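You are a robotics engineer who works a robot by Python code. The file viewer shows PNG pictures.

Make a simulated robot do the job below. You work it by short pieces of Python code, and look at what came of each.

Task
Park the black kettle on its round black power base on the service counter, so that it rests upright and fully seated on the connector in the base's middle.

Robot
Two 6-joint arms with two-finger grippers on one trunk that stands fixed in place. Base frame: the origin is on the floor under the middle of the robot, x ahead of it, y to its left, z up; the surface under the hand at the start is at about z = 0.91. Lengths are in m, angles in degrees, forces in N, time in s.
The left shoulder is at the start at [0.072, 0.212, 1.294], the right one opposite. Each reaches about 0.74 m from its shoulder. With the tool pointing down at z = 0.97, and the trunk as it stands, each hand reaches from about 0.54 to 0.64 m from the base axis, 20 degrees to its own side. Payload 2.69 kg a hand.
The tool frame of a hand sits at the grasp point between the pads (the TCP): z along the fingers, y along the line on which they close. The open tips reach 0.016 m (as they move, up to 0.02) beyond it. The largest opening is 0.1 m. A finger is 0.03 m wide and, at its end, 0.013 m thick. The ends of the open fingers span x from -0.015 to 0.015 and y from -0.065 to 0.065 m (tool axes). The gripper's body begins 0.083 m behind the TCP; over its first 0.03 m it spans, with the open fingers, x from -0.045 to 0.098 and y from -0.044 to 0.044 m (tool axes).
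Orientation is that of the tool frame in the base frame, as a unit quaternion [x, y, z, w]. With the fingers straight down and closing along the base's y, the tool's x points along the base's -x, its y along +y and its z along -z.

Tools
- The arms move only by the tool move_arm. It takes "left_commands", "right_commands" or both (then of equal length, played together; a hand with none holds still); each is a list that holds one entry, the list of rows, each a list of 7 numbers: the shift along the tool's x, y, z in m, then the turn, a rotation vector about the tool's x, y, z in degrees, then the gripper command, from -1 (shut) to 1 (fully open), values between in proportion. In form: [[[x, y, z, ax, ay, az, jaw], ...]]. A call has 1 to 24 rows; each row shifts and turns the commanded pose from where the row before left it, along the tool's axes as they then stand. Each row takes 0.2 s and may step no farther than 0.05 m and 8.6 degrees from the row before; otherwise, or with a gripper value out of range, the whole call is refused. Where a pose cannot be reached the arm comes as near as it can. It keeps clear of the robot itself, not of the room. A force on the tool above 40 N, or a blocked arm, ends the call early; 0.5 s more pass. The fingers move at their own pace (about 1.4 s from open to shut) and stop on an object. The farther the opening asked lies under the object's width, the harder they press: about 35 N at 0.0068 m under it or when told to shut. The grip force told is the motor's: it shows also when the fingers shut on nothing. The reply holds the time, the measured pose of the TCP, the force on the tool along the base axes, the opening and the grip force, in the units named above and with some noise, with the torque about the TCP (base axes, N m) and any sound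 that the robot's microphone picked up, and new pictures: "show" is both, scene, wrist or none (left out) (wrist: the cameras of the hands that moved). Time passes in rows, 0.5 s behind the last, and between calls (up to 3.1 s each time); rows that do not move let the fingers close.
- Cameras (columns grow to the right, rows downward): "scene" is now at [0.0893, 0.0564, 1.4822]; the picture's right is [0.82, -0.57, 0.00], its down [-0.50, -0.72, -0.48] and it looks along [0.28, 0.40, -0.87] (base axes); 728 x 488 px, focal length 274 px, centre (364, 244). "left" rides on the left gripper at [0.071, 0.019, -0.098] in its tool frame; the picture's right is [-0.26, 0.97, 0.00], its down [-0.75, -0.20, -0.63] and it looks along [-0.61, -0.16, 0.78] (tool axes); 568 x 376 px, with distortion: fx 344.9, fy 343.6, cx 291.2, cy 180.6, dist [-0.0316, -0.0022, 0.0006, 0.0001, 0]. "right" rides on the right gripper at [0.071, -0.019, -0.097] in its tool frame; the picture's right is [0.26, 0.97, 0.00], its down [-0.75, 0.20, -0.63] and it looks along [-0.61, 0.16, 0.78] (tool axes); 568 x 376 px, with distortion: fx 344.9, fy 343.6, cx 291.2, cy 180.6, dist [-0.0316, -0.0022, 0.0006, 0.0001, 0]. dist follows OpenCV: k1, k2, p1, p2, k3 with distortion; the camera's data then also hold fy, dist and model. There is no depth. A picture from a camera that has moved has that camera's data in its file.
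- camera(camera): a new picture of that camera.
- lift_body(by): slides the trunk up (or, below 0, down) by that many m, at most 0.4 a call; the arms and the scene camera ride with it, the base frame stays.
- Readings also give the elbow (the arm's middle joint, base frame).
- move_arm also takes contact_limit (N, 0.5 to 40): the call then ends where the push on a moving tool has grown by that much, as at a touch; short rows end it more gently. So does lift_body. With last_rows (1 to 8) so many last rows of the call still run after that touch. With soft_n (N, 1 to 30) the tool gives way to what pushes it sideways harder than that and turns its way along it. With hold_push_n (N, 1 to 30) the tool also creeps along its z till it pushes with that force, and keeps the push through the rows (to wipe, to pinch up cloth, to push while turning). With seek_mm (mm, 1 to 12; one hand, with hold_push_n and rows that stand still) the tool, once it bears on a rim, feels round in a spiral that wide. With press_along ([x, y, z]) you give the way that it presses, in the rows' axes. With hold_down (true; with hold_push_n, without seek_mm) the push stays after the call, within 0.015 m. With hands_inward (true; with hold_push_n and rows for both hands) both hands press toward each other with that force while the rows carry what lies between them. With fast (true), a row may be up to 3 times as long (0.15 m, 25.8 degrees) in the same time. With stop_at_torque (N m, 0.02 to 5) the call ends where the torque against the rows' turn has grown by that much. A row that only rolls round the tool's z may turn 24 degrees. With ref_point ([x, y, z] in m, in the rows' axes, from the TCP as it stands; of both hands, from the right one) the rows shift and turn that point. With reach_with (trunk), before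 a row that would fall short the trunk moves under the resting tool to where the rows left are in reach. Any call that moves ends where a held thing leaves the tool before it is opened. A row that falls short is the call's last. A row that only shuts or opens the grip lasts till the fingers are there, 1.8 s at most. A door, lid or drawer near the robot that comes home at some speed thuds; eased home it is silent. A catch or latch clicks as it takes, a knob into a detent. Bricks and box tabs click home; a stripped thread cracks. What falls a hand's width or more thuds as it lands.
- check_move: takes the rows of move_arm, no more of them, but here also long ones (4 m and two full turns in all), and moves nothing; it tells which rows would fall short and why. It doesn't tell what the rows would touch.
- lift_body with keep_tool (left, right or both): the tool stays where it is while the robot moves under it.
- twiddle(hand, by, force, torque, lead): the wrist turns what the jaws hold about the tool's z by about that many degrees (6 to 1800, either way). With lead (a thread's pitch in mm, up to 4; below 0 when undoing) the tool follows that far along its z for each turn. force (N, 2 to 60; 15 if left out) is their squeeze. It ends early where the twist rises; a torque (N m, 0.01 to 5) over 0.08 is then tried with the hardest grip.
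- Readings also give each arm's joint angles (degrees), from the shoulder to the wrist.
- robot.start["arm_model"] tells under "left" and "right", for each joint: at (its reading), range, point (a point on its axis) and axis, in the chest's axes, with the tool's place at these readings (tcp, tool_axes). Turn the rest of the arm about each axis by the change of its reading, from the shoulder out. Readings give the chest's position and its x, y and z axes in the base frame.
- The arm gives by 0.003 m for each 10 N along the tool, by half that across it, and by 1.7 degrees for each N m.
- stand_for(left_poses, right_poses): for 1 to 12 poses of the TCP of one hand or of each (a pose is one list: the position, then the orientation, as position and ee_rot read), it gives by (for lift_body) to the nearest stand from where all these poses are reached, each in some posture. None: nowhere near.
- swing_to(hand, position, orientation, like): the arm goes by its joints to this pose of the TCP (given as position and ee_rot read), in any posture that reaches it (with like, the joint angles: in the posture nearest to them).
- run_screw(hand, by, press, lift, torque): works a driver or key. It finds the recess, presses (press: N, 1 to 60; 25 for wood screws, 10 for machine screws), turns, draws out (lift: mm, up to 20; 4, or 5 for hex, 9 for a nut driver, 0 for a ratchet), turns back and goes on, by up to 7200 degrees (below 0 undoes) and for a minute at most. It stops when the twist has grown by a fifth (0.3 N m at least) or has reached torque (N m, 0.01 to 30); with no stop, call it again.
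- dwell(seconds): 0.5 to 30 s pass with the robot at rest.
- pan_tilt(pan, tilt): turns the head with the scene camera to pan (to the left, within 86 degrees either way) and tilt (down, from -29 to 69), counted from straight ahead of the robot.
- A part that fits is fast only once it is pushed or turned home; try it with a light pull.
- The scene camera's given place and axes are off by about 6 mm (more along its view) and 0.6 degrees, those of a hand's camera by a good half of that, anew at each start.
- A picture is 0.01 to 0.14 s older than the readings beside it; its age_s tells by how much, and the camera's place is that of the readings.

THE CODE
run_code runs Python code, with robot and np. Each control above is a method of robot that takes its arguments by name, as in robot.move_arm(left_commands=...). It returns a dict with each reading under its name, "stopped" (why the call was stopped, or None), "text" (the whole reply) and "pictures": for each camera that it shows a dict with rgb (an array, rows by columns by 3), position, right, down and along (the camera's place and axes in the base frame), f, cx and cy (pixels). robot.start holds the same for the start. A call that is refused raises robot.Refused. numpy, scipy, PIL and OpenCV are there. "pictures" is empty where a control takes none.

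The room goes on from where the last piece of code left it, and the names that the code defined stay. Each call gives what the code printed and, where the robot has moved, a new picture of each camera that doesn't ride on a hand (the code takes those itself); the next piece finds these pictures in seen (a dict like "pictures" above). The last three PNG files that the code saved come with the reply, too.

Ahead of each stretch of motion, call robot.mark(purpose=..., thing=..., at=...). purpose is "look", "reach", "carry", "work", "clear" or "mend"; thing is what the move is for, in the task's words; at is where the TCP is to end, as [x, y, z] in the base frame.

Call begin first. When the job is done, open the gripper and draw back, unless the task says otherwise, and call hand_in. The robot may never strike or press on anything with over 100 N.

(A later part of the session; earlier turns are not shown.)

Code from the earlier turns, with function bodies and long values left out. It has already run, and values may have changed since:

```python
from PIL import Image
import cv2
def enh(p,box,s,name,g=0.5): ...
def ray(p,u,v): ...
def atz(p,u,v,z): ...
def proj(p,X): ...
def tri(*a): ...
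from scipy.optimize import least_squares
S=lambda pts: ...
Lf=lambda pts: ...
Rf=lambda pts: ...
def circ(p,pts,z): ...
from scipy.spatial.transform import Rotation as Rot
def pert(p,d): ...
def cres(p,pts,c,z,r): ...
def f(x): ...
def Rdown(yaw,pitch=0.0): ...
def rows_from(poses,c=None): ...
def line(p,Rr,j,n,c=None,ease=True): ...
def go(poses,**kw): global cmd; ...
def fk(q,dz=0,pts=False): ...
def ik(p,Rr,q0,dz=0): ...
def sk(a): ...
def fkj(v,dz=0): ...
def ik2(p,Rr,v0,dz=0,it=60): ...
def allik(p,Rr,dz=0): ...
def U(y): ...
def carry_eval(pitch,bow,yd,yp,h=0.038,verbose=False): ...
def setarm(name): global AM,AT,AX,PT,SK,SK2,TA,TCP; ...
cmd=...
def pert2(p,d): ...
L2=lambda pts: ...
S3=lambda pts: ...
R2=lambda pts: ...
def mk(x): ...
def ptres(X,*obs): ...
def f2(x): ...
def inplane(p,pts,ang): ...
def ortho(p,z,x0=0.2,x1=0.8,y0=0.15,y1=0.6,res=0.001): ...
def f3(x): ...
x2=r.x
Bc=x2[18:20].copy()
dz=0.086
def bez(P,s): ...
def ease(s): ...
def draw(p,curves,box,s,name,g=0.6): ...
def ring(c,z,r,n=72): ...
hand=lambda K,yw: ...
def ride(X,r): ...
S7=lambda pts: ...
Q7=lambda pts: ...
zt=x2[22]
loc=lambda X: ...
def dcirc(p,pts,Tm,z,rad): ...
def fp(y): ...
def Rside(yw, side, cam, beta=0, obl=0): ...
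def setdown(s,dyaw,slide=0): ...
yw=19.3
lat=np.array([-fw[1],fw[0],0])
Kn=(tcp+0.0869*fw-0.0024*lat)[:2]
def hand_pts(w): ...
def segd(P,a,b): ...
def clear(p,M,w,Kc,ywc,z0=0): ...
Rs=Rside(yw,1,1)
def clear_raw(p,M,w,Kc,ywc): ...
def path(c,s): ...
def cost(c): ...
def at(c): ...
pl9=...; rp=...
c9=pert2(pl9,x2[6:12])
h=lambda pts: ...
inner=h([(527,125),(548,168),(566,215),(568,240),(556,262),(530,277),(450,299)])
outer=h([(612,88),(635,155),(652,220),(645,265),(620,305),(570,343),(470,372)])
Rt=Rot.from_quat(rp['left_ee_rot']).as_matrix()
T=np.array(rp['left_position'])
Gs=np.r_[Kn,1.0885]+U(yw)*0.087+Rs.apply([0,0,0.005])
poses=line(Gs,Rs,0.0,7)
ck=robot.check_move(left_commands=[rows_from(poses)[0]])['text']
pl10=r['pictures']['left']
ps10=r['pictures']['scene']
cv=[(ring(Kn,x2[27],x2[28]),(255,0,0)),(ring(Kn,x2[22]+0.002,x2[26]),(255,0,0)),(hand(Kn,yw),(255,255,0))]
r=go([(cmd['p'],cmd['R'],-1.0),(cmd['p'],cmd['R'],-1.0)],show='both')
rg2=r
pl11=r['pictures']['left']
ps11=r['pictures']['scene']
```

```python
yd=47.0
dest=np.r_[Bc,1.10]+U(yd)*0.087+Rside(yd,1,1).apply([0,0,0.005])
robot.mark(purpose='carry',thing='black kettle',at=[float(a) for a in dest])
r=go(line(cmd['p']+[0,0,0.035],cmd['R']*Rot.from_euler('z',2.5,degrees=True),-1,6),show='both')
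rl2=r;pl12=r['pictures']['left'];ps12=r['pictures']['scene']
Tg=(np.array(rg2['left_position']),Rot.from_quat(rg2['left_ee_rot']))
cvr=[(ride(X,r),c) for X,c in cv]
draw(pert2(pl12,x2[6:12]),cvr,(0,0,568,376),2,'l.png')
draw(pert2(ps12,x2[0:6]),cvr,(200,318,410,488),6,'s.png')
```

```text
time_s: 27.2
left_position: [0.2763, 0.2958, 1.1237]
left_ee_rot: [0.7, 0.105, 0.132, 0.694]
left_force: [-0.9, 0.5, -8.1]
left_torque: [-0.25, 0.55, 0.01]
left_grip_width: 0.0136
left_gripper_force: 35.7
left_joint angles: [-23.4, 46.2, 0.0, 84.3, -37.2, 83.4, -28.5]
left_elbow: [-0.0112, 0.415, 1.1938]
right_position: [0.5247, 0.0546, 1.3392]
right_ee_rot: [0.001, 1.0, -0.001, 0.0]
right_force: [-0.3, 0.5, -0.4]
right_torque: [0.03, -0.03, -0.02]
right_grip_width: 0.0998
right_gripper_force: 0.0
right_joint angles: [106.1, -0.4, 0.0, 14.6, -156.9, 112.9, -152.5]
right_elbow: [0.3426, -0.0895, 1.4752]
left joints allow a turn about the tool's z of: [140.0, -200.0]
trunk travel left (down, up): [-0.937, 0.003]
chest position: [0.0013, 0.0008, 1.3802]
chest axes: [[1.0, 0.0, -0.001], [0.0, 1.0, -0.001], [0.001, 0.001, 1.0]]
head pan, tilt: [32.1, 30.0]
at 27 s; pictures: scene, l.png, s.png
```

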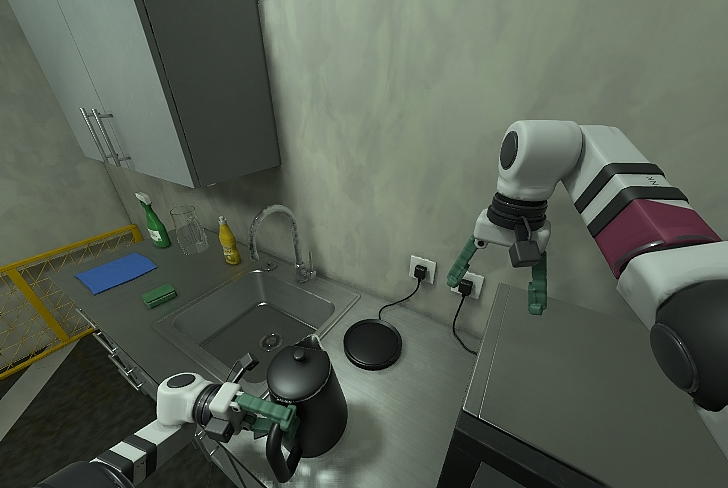

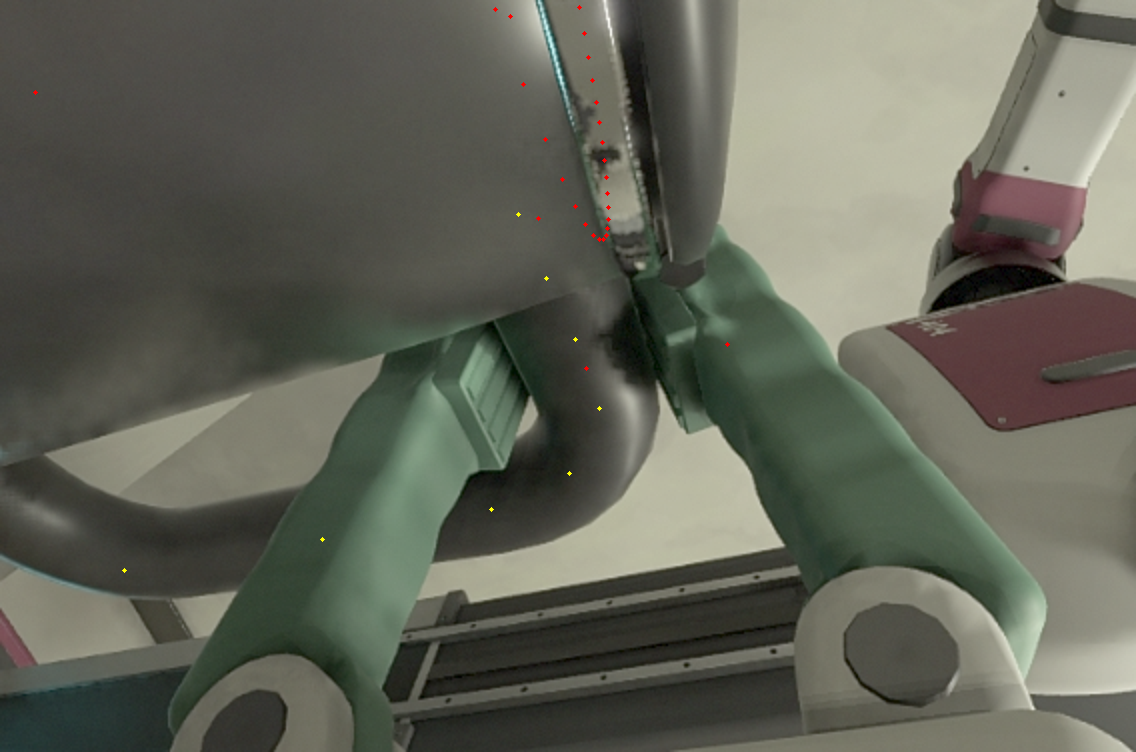

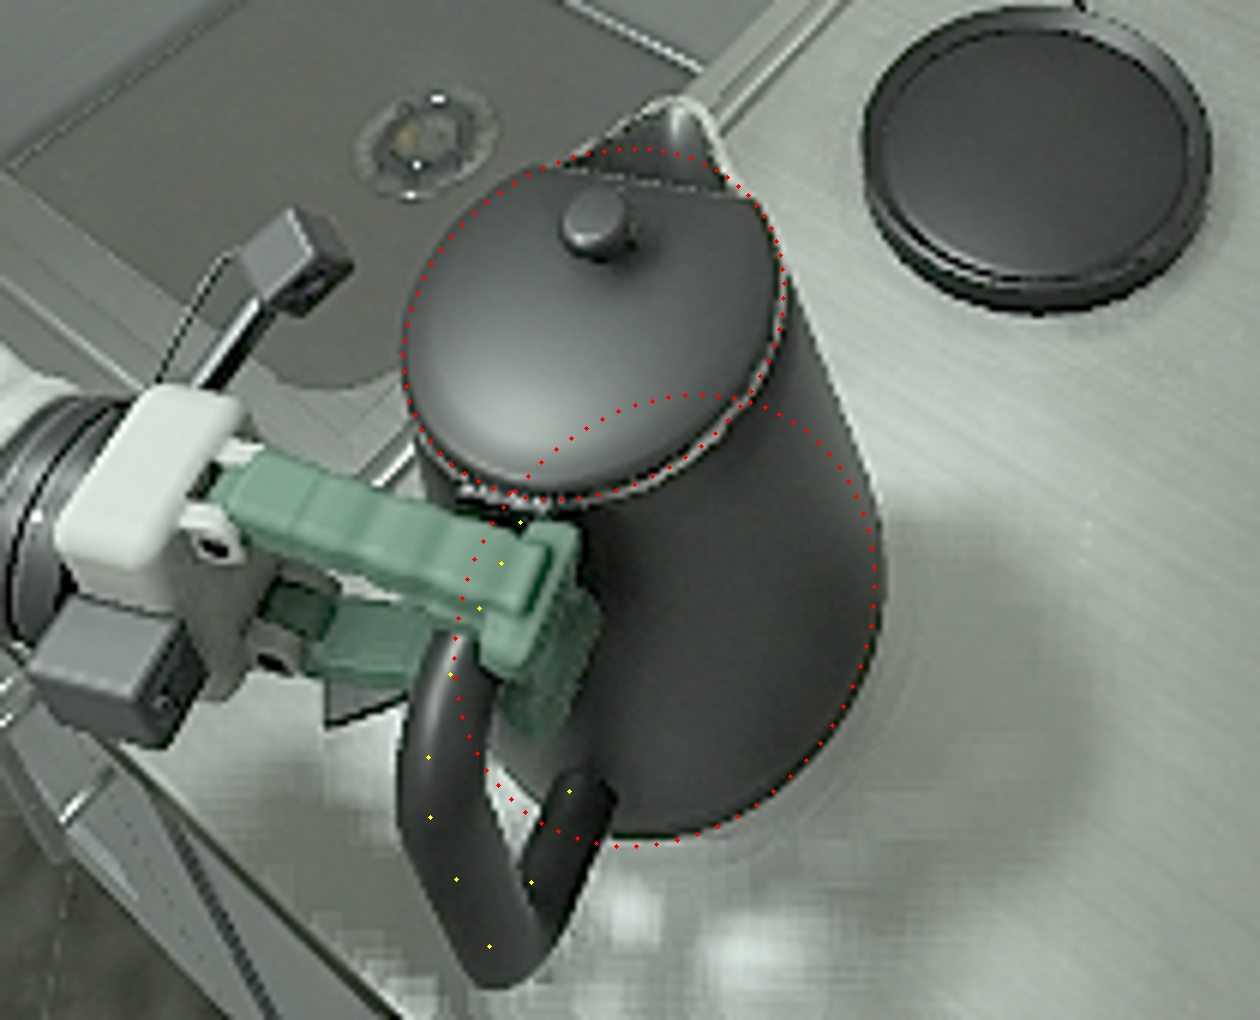

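```python
S6=lambda pts:[(200+x/6,318+y/6) for x,y in pts]
def edge_pts(p,X,search=3.0,sign=1):
    # refine projected closed curve X to nearest dark->bright outward edge; returns pixel pts (continuous coords) and strength
    g=cv2.GaussianBlur(np.sqrt(p['rgb'].astype(np.float32).mean(2)),(0,0),0.6)
    uv=proj(p,X);c=uv.mean(0);t=np.roll(uv,-1,0)-np.roll(uv,1,0);nrm=np.stack([t[:,1],-t[:,0]],1);nrm/=np.linalg.norm(nrm,axis=1)[:,None]
    nrm*=np.sign(((uv-c)*nrm).sum(1))[:,None];d=np.arange(-search,search+0.01,0.1);out=[];st=[]
    from scipy.ndimage import map_coordinates
    for a,nn in zip(uv,nrm):
        Q=a+d[:,None]*nn-0.5;pr_=map_coordinates(g,[Q[:,1],Q[:,0]],order=3,mode='nearest');gr=np.gradient(pr_)*sign if sign else pr_
        i=gr.argmax();out.append(a+d[i]*nn);st.append(gr[i]*10)
    return np.array(out),np.array(st)
def kring(Tm,z,rad,n=72):
    a=np.linspace(0,2*np.pi,n,endpoint=False);return Tm[1].apply(np.stack([rad*np.cos(a),rad*np.sin(a),np.full(n,z)],1))+Tm[0]
Tk0=(np.r_[Kn,zt],Rot.from_euler('z',yw,degrees=True))
Tk1=(ride(Tk0[0],rl2),Rot.from_quat(rl2['left_ee_rot'])*Tg[1].inv()*Tk0[1])
print('rigid guess',Tk1[0],Tk1[1].as_euler('ZYX',degrees=True))
c11=pert2(ps11,x2[0:6]);c12=pert2(ps12,x2[0:6]);w11=pert2(pl11,x2[6:12]);w12=pert2(pl12,x2[6:12])
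def inpl(p,uv,Tm,off=0):
    o,d=ray(p,*uv);o=Tm[1].inv().apply(o-Tm[0]);d=Tm[1].inv().apply(d);return o+d*(off-o[1])/d[1]
# features defined on the upright pictures, then tracked
feat=[(inpl(w11,(679/2,263/2),Tk0,0.014),w12,(684/2,273/2),2.0),
      (inpl(w11,(45/2,466/2),Tk0,0.0),w12,(42/2,456/2),2.0)]
def atzl(p,uv,Tm,z):
    o,d=ray(p,*uv);o=Tm[1].inv().apply(o-Tm[0]);d=Tm[1].inv().apply(d);return o+d*(z-o[2])/d[2]
feat+=[(atzl(c11,S6([(621,295)])[0],Tk0,0.2215),c12,S6([(596,225)])[0],0.5),
       (atzl(c11,S6([(323,805)])[0],Tk0,0.02),c12,S6([(329,726)])[0],0.6),
       (atzl(c11,S6([(700,185)])[0],Tk0,0.195),c12,S6([(677,96)])[0],0.7),
       (atzl(c11,S6([(577,853)])[0],Tk0,0.045),c12,S6([(582,768)])[0],0.7)]
sel=slice(43,58)
e0,s0=edge_pts(c11,kring(Tk0,0.002,0.0789));e1,s1=edge_pts(c12,kring(Tk1,0.002,0.0789))
print(np.round(s0[36:66],1));print(np.round(dcirc(c11,e0[36:66],Tk0,0.002,0.0789)*1.5,1));print(np.round(dcirc(c12,e1[36:66],Tk1,0.002,0.0789)*1.5,1))
bias=dcirc(c11,e0[sel],Tk0,0.002,0.0789)
def fp(y):
    Tm=(Tk1[0]+y[:3],Tk1[1]*Rot.from_rotvec(y[3:]))
    o=[(proj(p,Tm[1].apply(X)+Tm[0])[0]-uv)/sg for X,p,uv,sg in feat]
    o.append(dcirc(c12,e1[sel],Tm,0.002,0.0789)-bias)
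    gp=np.array([-0.087,0,0.181]);o.append((Tm[1].apply(gp)+Tm[0]-Tk1[1].apply(gp)-Tk1[0])/0.001)
    return np.concatenate(o)
r=least_squares(fp,np.zeros(6),x_scale=0.01);y=r.x;print(np.round(y[:3],4),np.round(np.degrees(y[3:]),2),r.cost)
Tk=(Tk1[0]+y[:3],Tk1[1]*Rot.from_rotvec(y[3:]));print('kettle',Tk[0],Tk[1].as_euler('ZYX',degrees=True))
pr3=robot.camera(camera='right')['pictures']['right'];cr3=pert2(pr3,x2[12:18])
bcv=[(ring(Bc,x2[20],x2[21]),(255,0,0)),(ring(Bc,x2[22],x2[23]),(0,255,255))]
draw(cr3,bcv,(365,40,505,170),8,'r.png',0.5)
draw(c12,bcv+[(kring(Tk,0.002,0.0789),(255,255,0)),(kring(Tk,x2[27]-zt,x2[28]),(255,255,0))],(240,310,410,488),6,'s.png')
```

```text
rigid guess [0.36602946 0.33243902 0.94785179] [19.29586032 -3.304113    0.09583049]
[0.3 3.  4.8 5.3 4.2 5.  5.7 4.  4.9 5.1 3.5 3.6 3.9 2.3 1.5 1.6 1.6 2.
 1.9 1.9 1.9 2.1 2.1 2.8 3.3 2.2 2.8 2.6 2.9 1. ]
[-2.8  3.2  1.   1.   1.2  1.4  1.5  1.1  1.6  1.6  1.8  1.7  1.9  1.9
  2.   2.   6.3  3.   2.5  3.3  2.1  1.9  2.1  0.7  1.9  3.1  4.   5.2
  7.2  7.2]
[-5.  -1.4 -1.7 -1.8 -1.1 -0.8 -0.2 -0.1  0.3  0.5  0.9  1.   1.4  1.8
  2.1  2.8  2.8  3.3  3.6  4.1  3.4  4.8  4.8  4.1  5.6  5.6  6.3  7.
  7.1  4.7]
[ 0.0038 -0.0005  0.0014] [-0.89 -1.16  1.19] 8.274786983191126
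kettle [0.36980395 0.33195714 0.94929298] [20.50050301 -4.4514607  -0.87752183]
at 27 s; pictures: r.png, s.png
```

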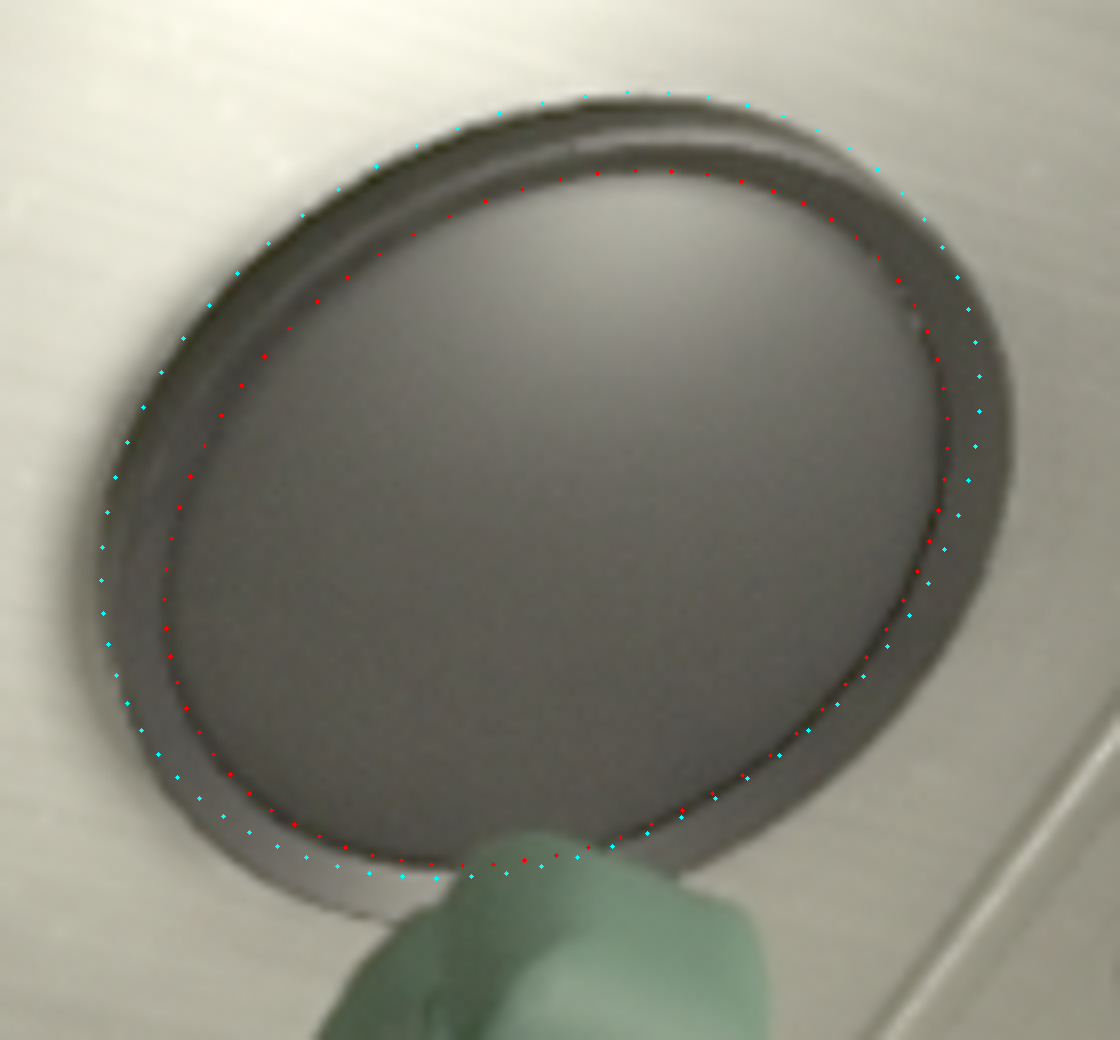

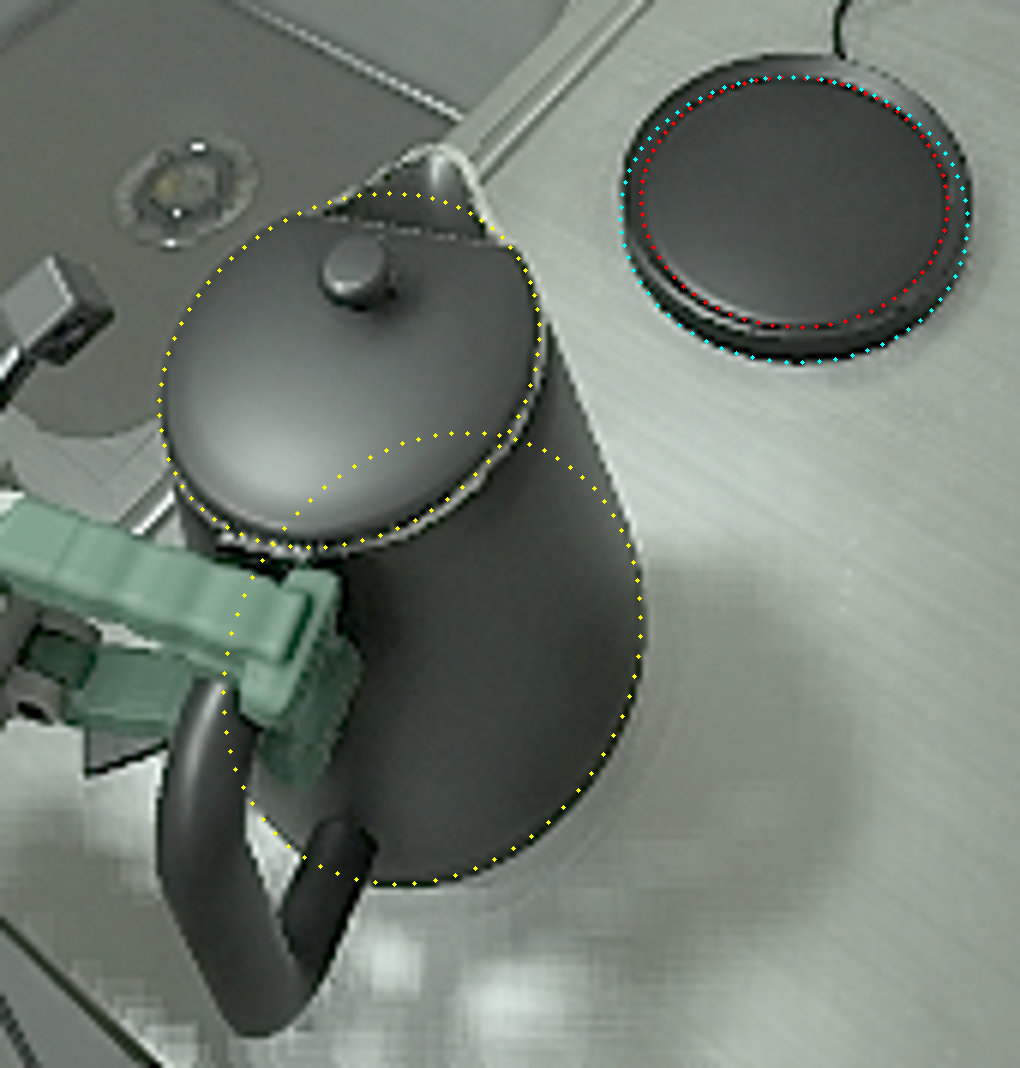

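```python
# commanded tool pose expressed in the kettle's frame
rel_p=Tk[1].inv().apply(cmd['p']-Tk[0]);rel_R=Tk[1].inv()*cmd['R']
def tool_for(pk,Rk): return (np.array(pk)+Rk.apply(rel_p),Rk*rel_R,-1)
e0_=Tk[1].as_euler('ZYX',degrees=True);n=16;poses=[]
for i in range(1,n+1):
    s=ease(i/n);sl=min(1,s/0.6)
    pk=bez([Tk[0],np.r_[Tk[0][:2]+(Bc-Tk[0][:2])*0.4,0.953],np.r_[Tk[0][:2]+(Bc-Tk[0][:2])*0.85,0.956],np.r_[Bc,0.940]],s)
    poses.append(tool_for(pk,Rot.from_euler('ZYX',[e0_[0]+(48-e0_[0])*s,e0_[1]*(1-sl),e0_[2]*(1-sl)],degrees=True)))
v=np.array([-23.4,46.2,84.3,-37.2,83.4,-28.5])
for p,Rr,j in poses[1::2]:
    v,e,s=ik2(p,Rr,v,dz,100);print(np.round(p,3),np.round(v),round(e,4),round(s,3))
low=tool_for(np.r_[Bc,0.914],Rot.from_euler('z',48,degrees=True))
ck=robot.check_move(left_commands=[rows_from(poses+[low])[0]])['text'];print(ck)
assert 'every row' in ck
robot.mark(purpose='carry',thing='black kettle',at=[float(a) for a in low[0]+[0,0,0.004]])
r=go(poses,show='both')
rh=r;pl13=r['pictures']['left'];ps13=r['pictures']['scene'];pr13=robot.camera(camera='right')['pictures']['right']
Tg=(np.array(rl2['left_position']),Rot.from_quat(rl2['left_ee_rot']))
Th=(ride(Tk[0],rh),Rot.from_quat(rh['left_ee_rot'])*Tg[1].inv()*Tk[1]);print('kettle',Th[0],Th[1].as_euler('ZYX',degrees=True))
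kcv=[(kring(Th,0.002,0.0789),(255,255,0)),(kring(Th,x2[27]-zt,x2[28]),(255,255,0))]
draw(pert2(pr13,x2[12:18]),bcv+kcv,(350,0,568,200),6,'r.png',0.5)
draw(pert2(ps13,x2[0:6]),bcv+kcv,(310,255,440,385),9,'s.png',0.5)
enh(pl13,(0,0,568,376),2,'l.png',0.6)
```

```text
[0.303 0.293 1.125] [-19.  45.  83. -38.  81. -25.] 0.0 0.08
[0.347 0.289 1.128] [-13.  43.  81. -41.  77. -20.] 0.0 0.079
[0.402 0.284 1.13 ] [ -4.  40.  76. -44.  73. -15.] 0.0 0.077
[0.462 0.28  1.132] [  5.  37.  68. -48.  69. -12.] 0.0001 0.072
[0.515 0.275 1.132] [ 13.  33.  60. -51.  65. -11.] 0.0 0.066
[0.554 0.271 1.129] [ 19.  30.  53. -53.  62. -13.] 0.0 0.06
[0.578 0.268 1.125] [ 22.  28.  49. -53.  59. -15.] 0.0 0.056
[0.591 0.266 1.121] [ 24.  27.  46. -53.  57. -17.] 0.0 0.053
every row is in reach
time_s: 30.9
left_position: [0.5937, 0.2661, 1.12]
left_ee_rot: [0.645, 0.294, 0.268, 0.652]
left_force: [0.8, 0.3, -8.6]
left_torque: [-0.44, 0.38, 0.03]
left_grip_width: 0.0136
left_gripper_force: 34.9
left_joint angles: [24.0, 26.9, 0.0, 45.7, -52.1, 57.4, -17.8]
left_elbow: [0.2173, 0.33, 1.1592]
right_position: [0.5268, 0.0543, 1.3375]
right_ee_rot: [0.001, 1.0, -0.001, 0.0]
right_force: [0.1, 0.4, -1.0]
right_torque: [-0.01, -0.02, -0.02]
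right_grip_width: 0.0998
right_gripper_force: 0.2
right_joint angles: [106.1, -0.4, 0.0, 14.6, -156.9, 112.9, -152.5]
right_elbow: [0.3426, -0.0895, 1.4752]
left joints allow a turn about the tool's z of: [150.0, -190.0]
trunk travel left (down, up): [-0.937, 0.003]
chest position: [0.0019, 0.0014, 1.3805]
chest axes: [[1.0, 0.0, -0.002], [0.0, 1.0, -0.0009], [0.002, 0.0009, 1.0]]
head pan, tilt: [32.1, 30.0]
kettle [0.65004715 0.33188468 0.93843593] [48.05435036 -0.0589933  -0.58054319]
at 31 s; pictures: scene, r.png, s.png, l.png
```

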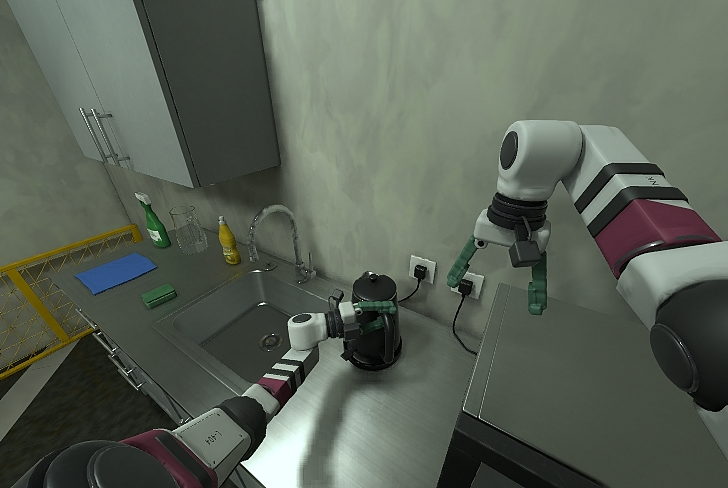

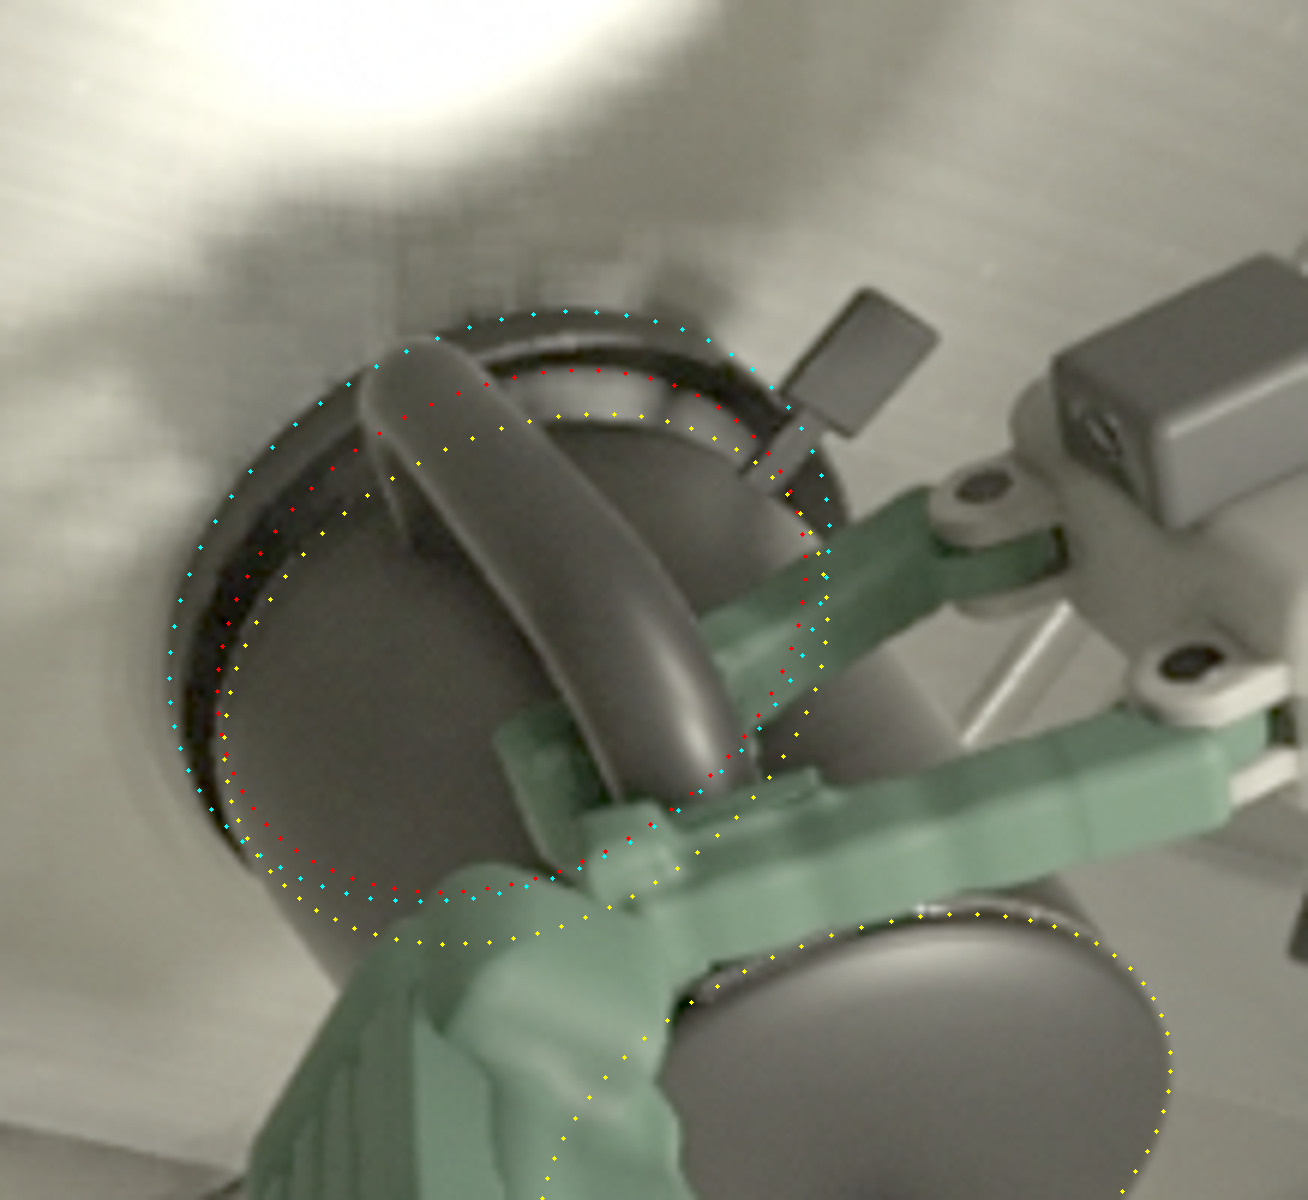

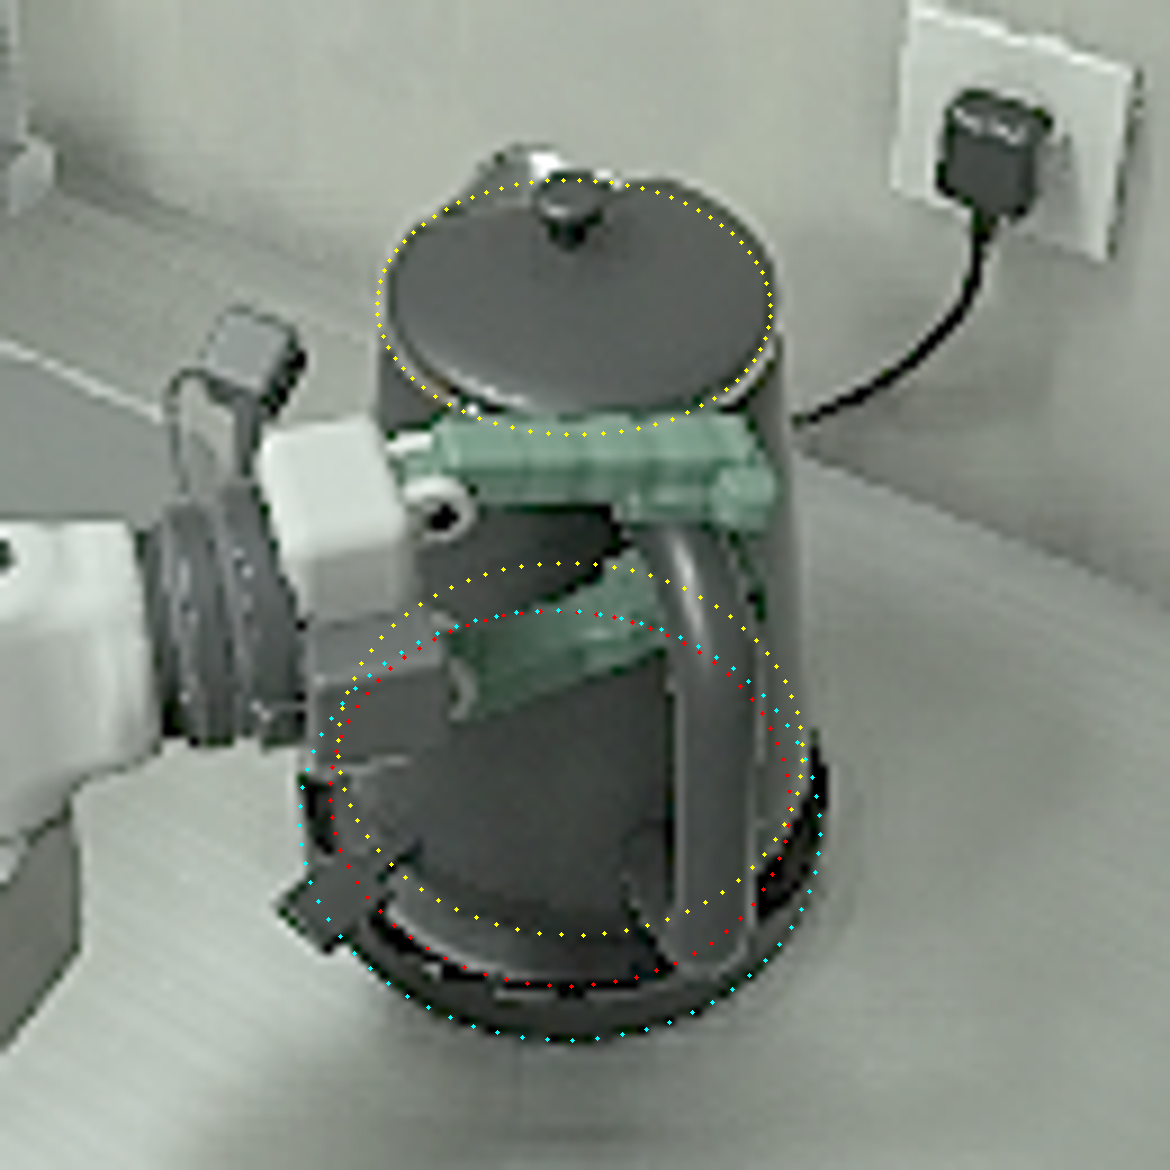

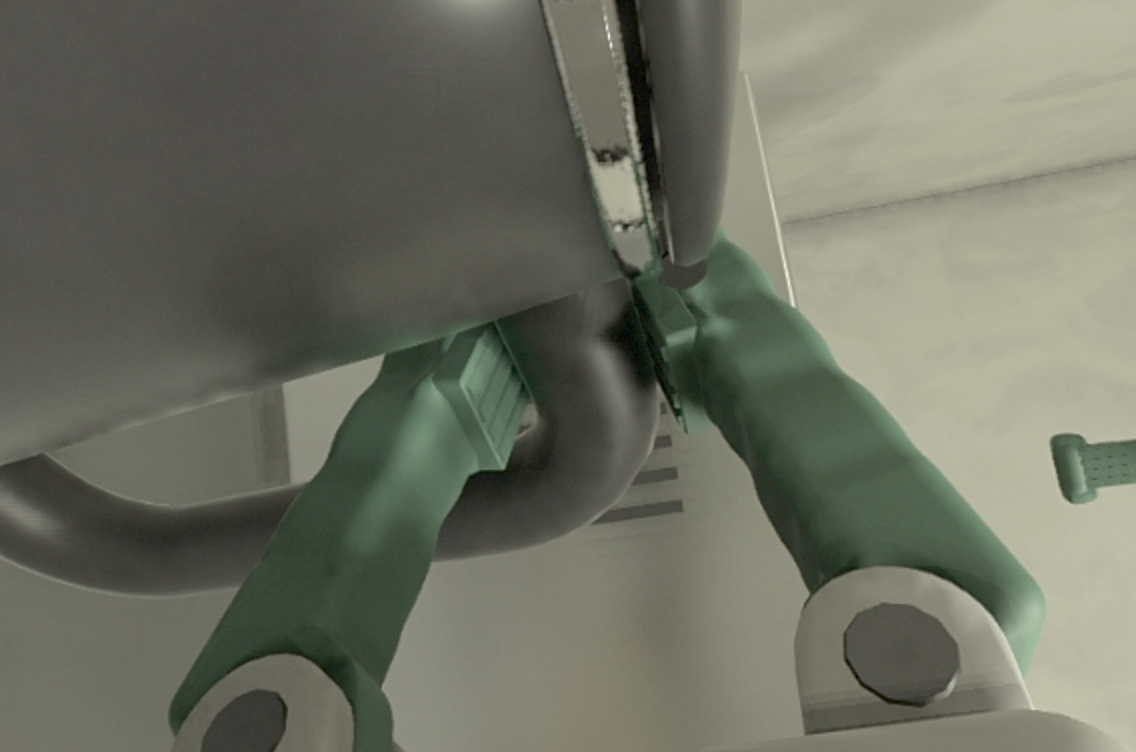

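```python
rr_=robot.camera(camera='right');pr14=rr_['pictures']['right'];ps14=robot.camera(camera='scene')['pictures']['scene']
print({k:rr_[k] for k in rr_ if k!='pictures'})
print(pr14['position'],pr13['position'])
enh(pr14,(370,40,500,160),10,'r.png',0.45)
a=np.clip((ps14['rgb'].astype(float)-5)/70,0,1)**0.7*255
Image.fromarray(a.astype(np.uint8)).crop((335,320,410,378)).resize((1200,928),Image.BICUBIC).save('s.png')
```

```text
{'stopped': None, 'text': 'taken', 'taken': ''}
[0.4554 0.036  1.4344] [0.4554 0.036  1.4344]
at 31 s; pictures: r.png, s.png
```

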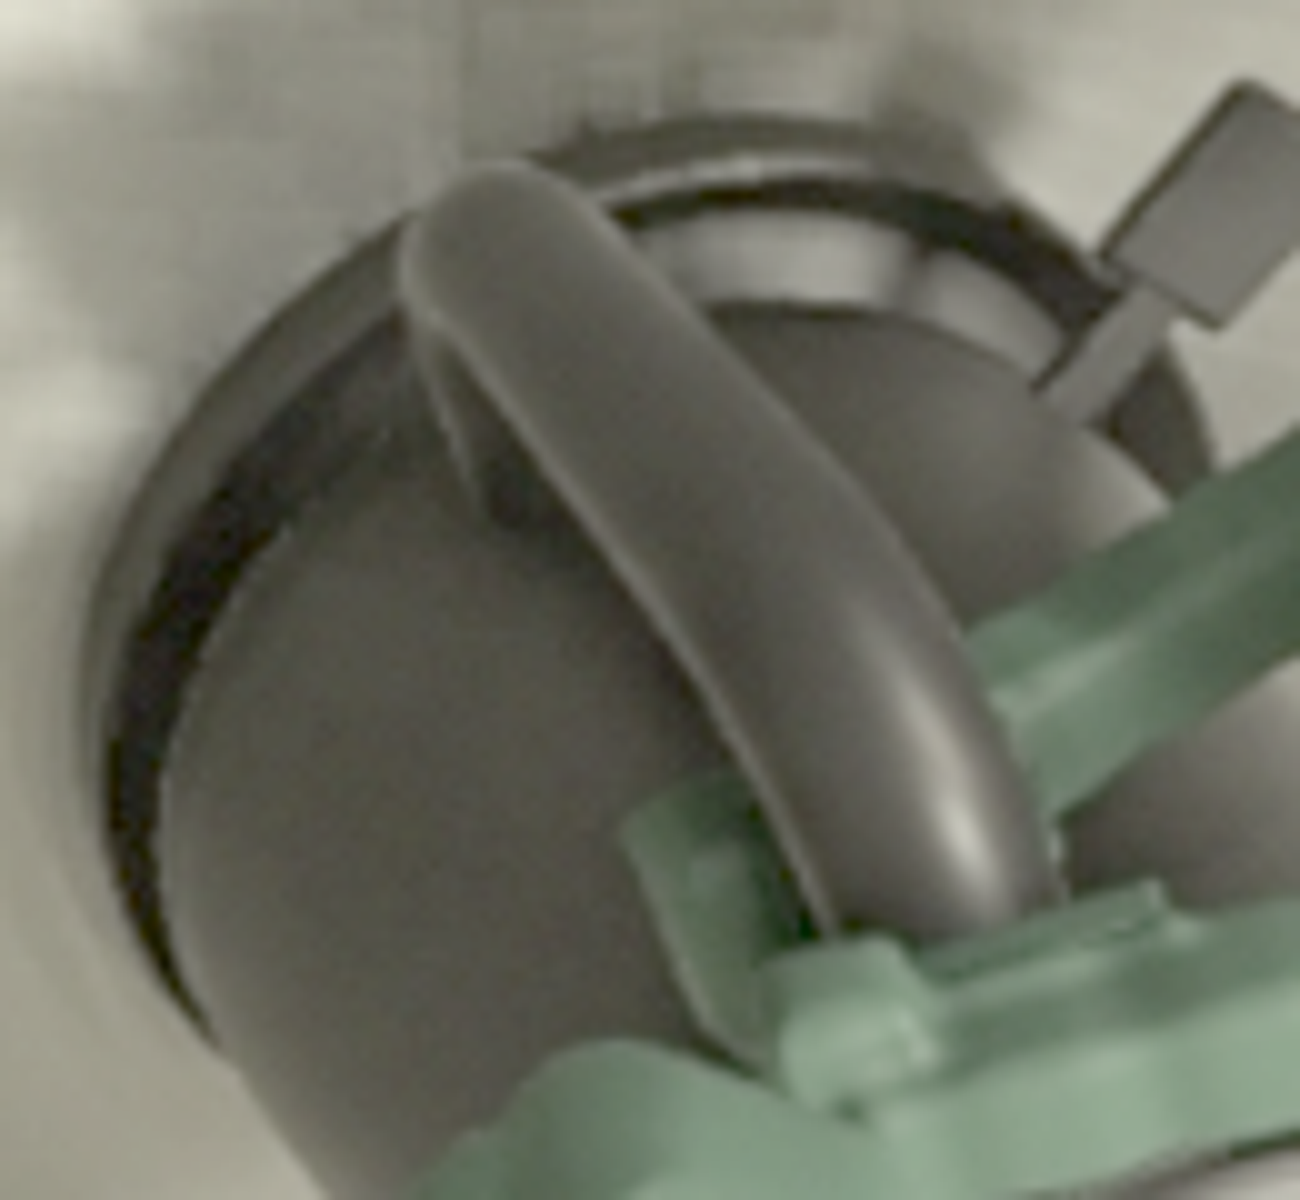

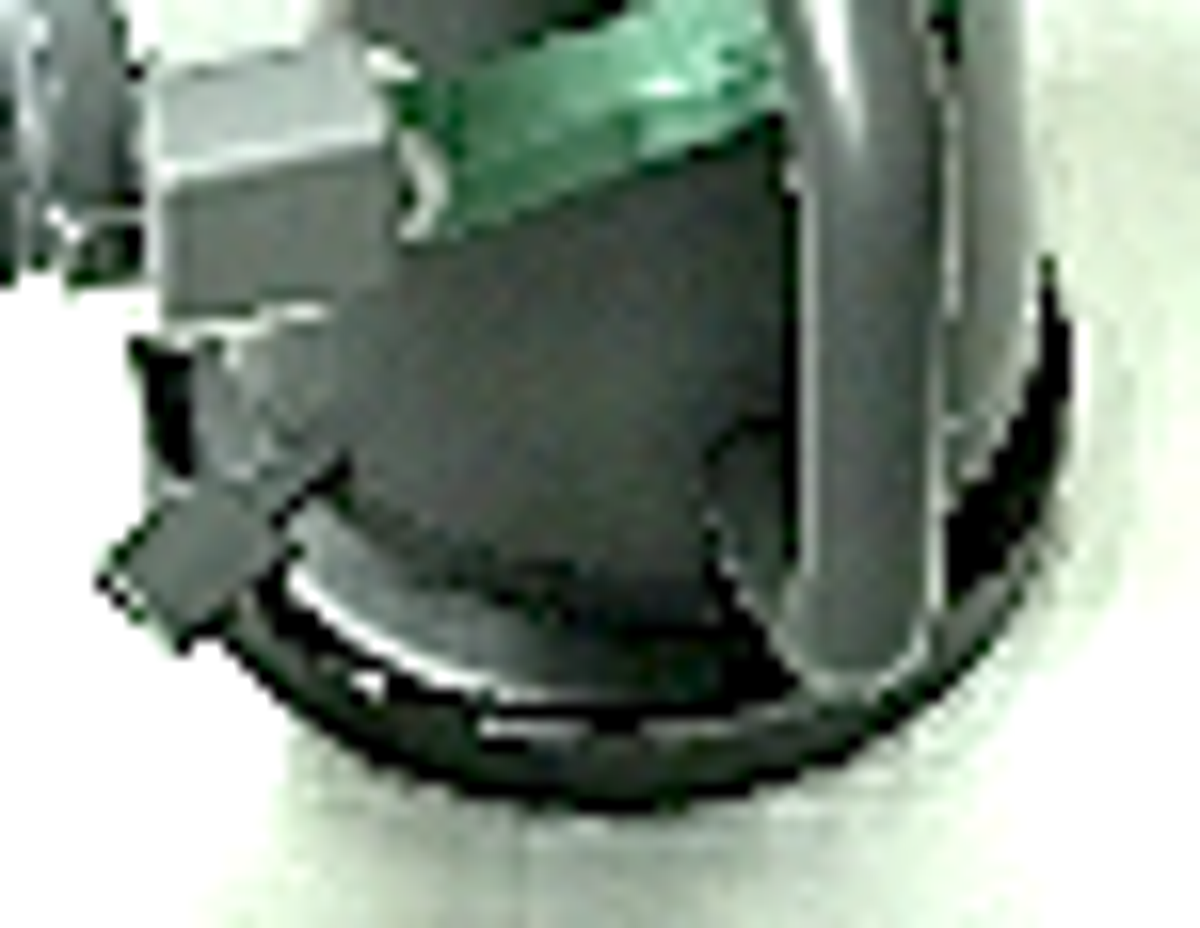

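```python
R14=lambda pts:[(370+x/10,40+y/10) for x,y in pts];S14=lambda pts:[(335+x/16,320+y/16) for x,y in pts]
cR=pert2(pr14,x2[12:18]);cS=pert2(ps14,x2[0:6])
kR=R14([(720,307),(820,303),(900,315),(980,350),(1030,385),(290,525),(240,590),(195,680),(167,780),(160,860),(175,960)])
bRo=R14([(540,155),(640,125),(760,117),(880,130),(400,222),(270,330),(170,440),(105,560)]);bRi=R14([(650,232),(780,208),(880,220),(980,265),(1050,320)])
kS=S14([(340,495),(420,570),(520,615),(620,635),(700,630),(965,490),(1010,415),(1035,330)])
bS=S14([(240,660),(330,745),(470,798),(620,815),(780,785),(900,720),(1010,610)])
def cfix(p,pts,z,rad):
    r=least_squares(lambda c:cres(p,pts,c,z,rad),Bc,x_scale=0.01);return np.round(r.x,4),round(float(np.std(r.fun)),2)
print('base R',cfix(cR,bRo,zt,x2[23]),cfix(cR,bRi,x2[20],x2[21]),'S',cfix(cS,bS,zt,x2[23]),'Bc',Bc)
for rad in (0.0775,0.0789):
  for z in (0.937,0.9404,0.944):
    print(rad,z,'kettle R',cfix(cR,kR,z,rad),'S',cfix(cS,kS,z,rad))
print(circ(cR,kR,0.9404),circ(cS,kS,0.9404))
print('cmd',cmd['p'],'meas',rh['left_position'])
```

```text
base R (array([0.646 , 0.3324]), 0.47) (array([0.6456, 0.3331]), 0.65) S (array([0.6455, 0.3329]), 0.67) Bc [0.64621256 0.33330462]
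0.0775 0.937 kettle R (array([0.6521, 0.3298]), 0.49) S (array([0.6523, 0.3286]), 1.52)
0.0775 0.9404 kettle R (array([0.6512, 0.3284]), 0.41) S (array([0.65  , 0.3276]), 1.59)
0.0775 0.944 kettle R (array([0.6503, 0.3269]), 0.4) S (array([0.6476, 0.3265]), 1.67)
0.0789 0.937 kettle R (array([0.6533, 0.3314]), 0.43) S (array([0.6534, 0.33  ]), 1.82)
0.0789 0.9404 kettle R (array([0.6524, 0.33  ]), 0.52) S (array([0.6512, 0.329 ]), 1.89)
0.0789 0.944 kettle R (array([0.6514, 0.3285]), 0.65) S (array([0.6488, 0.3279]), 1.97)
(array([0.6515, 0.3288, 0.0778]), np.float64(0.0004)) (array([0.6458, 0.3228, 0.0726]), np.float64(0.0009))
cmd [0.59094489 0.26593767 1.12147043] meas [0.5937, 0.2661, 1.12]
at 31 s; pictures: none, as the robot has not moved
```

```python
p0=cmd['p'].copy();corr=np.array([-0.0050,0.0038,0])
poses=[(p0+corr*min(1,s)+[0,0,-d],cmd['R'],-1) for s,d in((0.5,0.002),(0.9,0.005),(1,0.009),(1,0.013),(1,0.016),(1,0.019),(1,0.0215),(1,0.024),(1,0.026))]
r=go(poses,show='both',contact_limit=6.0)
rd=r;pl15=r['pictures']['left'];ps15=r['pictures']['scene'];pr15=robot.camera(camera='right')['pictures']['right']
Td=(ride(Tk[0],rd),Rot.from_quat(rd['left_ee_rot'])*Tg[1].inv()*Tk[1]);print('kettle',Td[0],Td[1].as_euler('ZYX',degrees=True))
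enh(pr15,(370,40,500,160),10,'r.png',0.45)
a=np.clip((ps15['rgb'].astype(float)-5)/70,0,1)**0.7*255
Image.fromarray(a.astype(np.uint8)).crop((335,320,410,378)).resize((1200,928),Image.BICUBIC).save('s.png')
enh(pl15,(0,0,568,376),2,'l.png',0.6)
```

```text
time_s: 32.9
left_position: [0.5868, 0.2699, 1.1048]
left_ee_rot: [0.646, 0.296, 0.267, 0.65]
left_force: [-0.5, -1.7, -4.9]
left_torque: [-0.49, 0.38, 0.0]
left_grip_width: 0.0136
left_gripper_force: 34.5
left_joint angles: [23.6, 26.4, 0.0, 43.1, -51.2, 58.8, -20.5]
left_elbow: [0.2163, 0.3287, 1.1578]
right_position: [0.525, 0.0555, 1.3392]
right_ee_rot: [0.001, 1.0, -0.001, 0.0]
right_force: [-0.1, 0.3, 0.2]
right_torque: [-0.01, -0.03, 0.01]
right_grip_width: 0.0998
right_gripper_force: 0.1
right_joint angles: [106.1, -0.4, 0.0, 14.5, -156.9, 112.8, -152.5]
right_elbow: [0.3426, -0.0895, 1.4752]
left joints allow a turn about the tool's z of: [150.0, -190.0]
trunk travel left (down, up): [-0.939, 0.001]
chest position: [0.0014, 0.0011, 1.3815]
chest axes: [[1.0, -0.0001, -0.0011], [0.0001, 1.0, -0.0009], [0.0011, 0.0009, 1.0]]
head pan, tilt: [32.1, 30.0]
stopped in row 8 (left hand): the force on the tool changed by as much as was asked; the commanded pose now lies on the row's line, as far along as the tool got
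kettle [0.6420108  0.33618731 0.92306972] [48.15529222  0.06090968 -0.25588319]
at 33 s; pictures: scene, r.png, s.png, l.png
```

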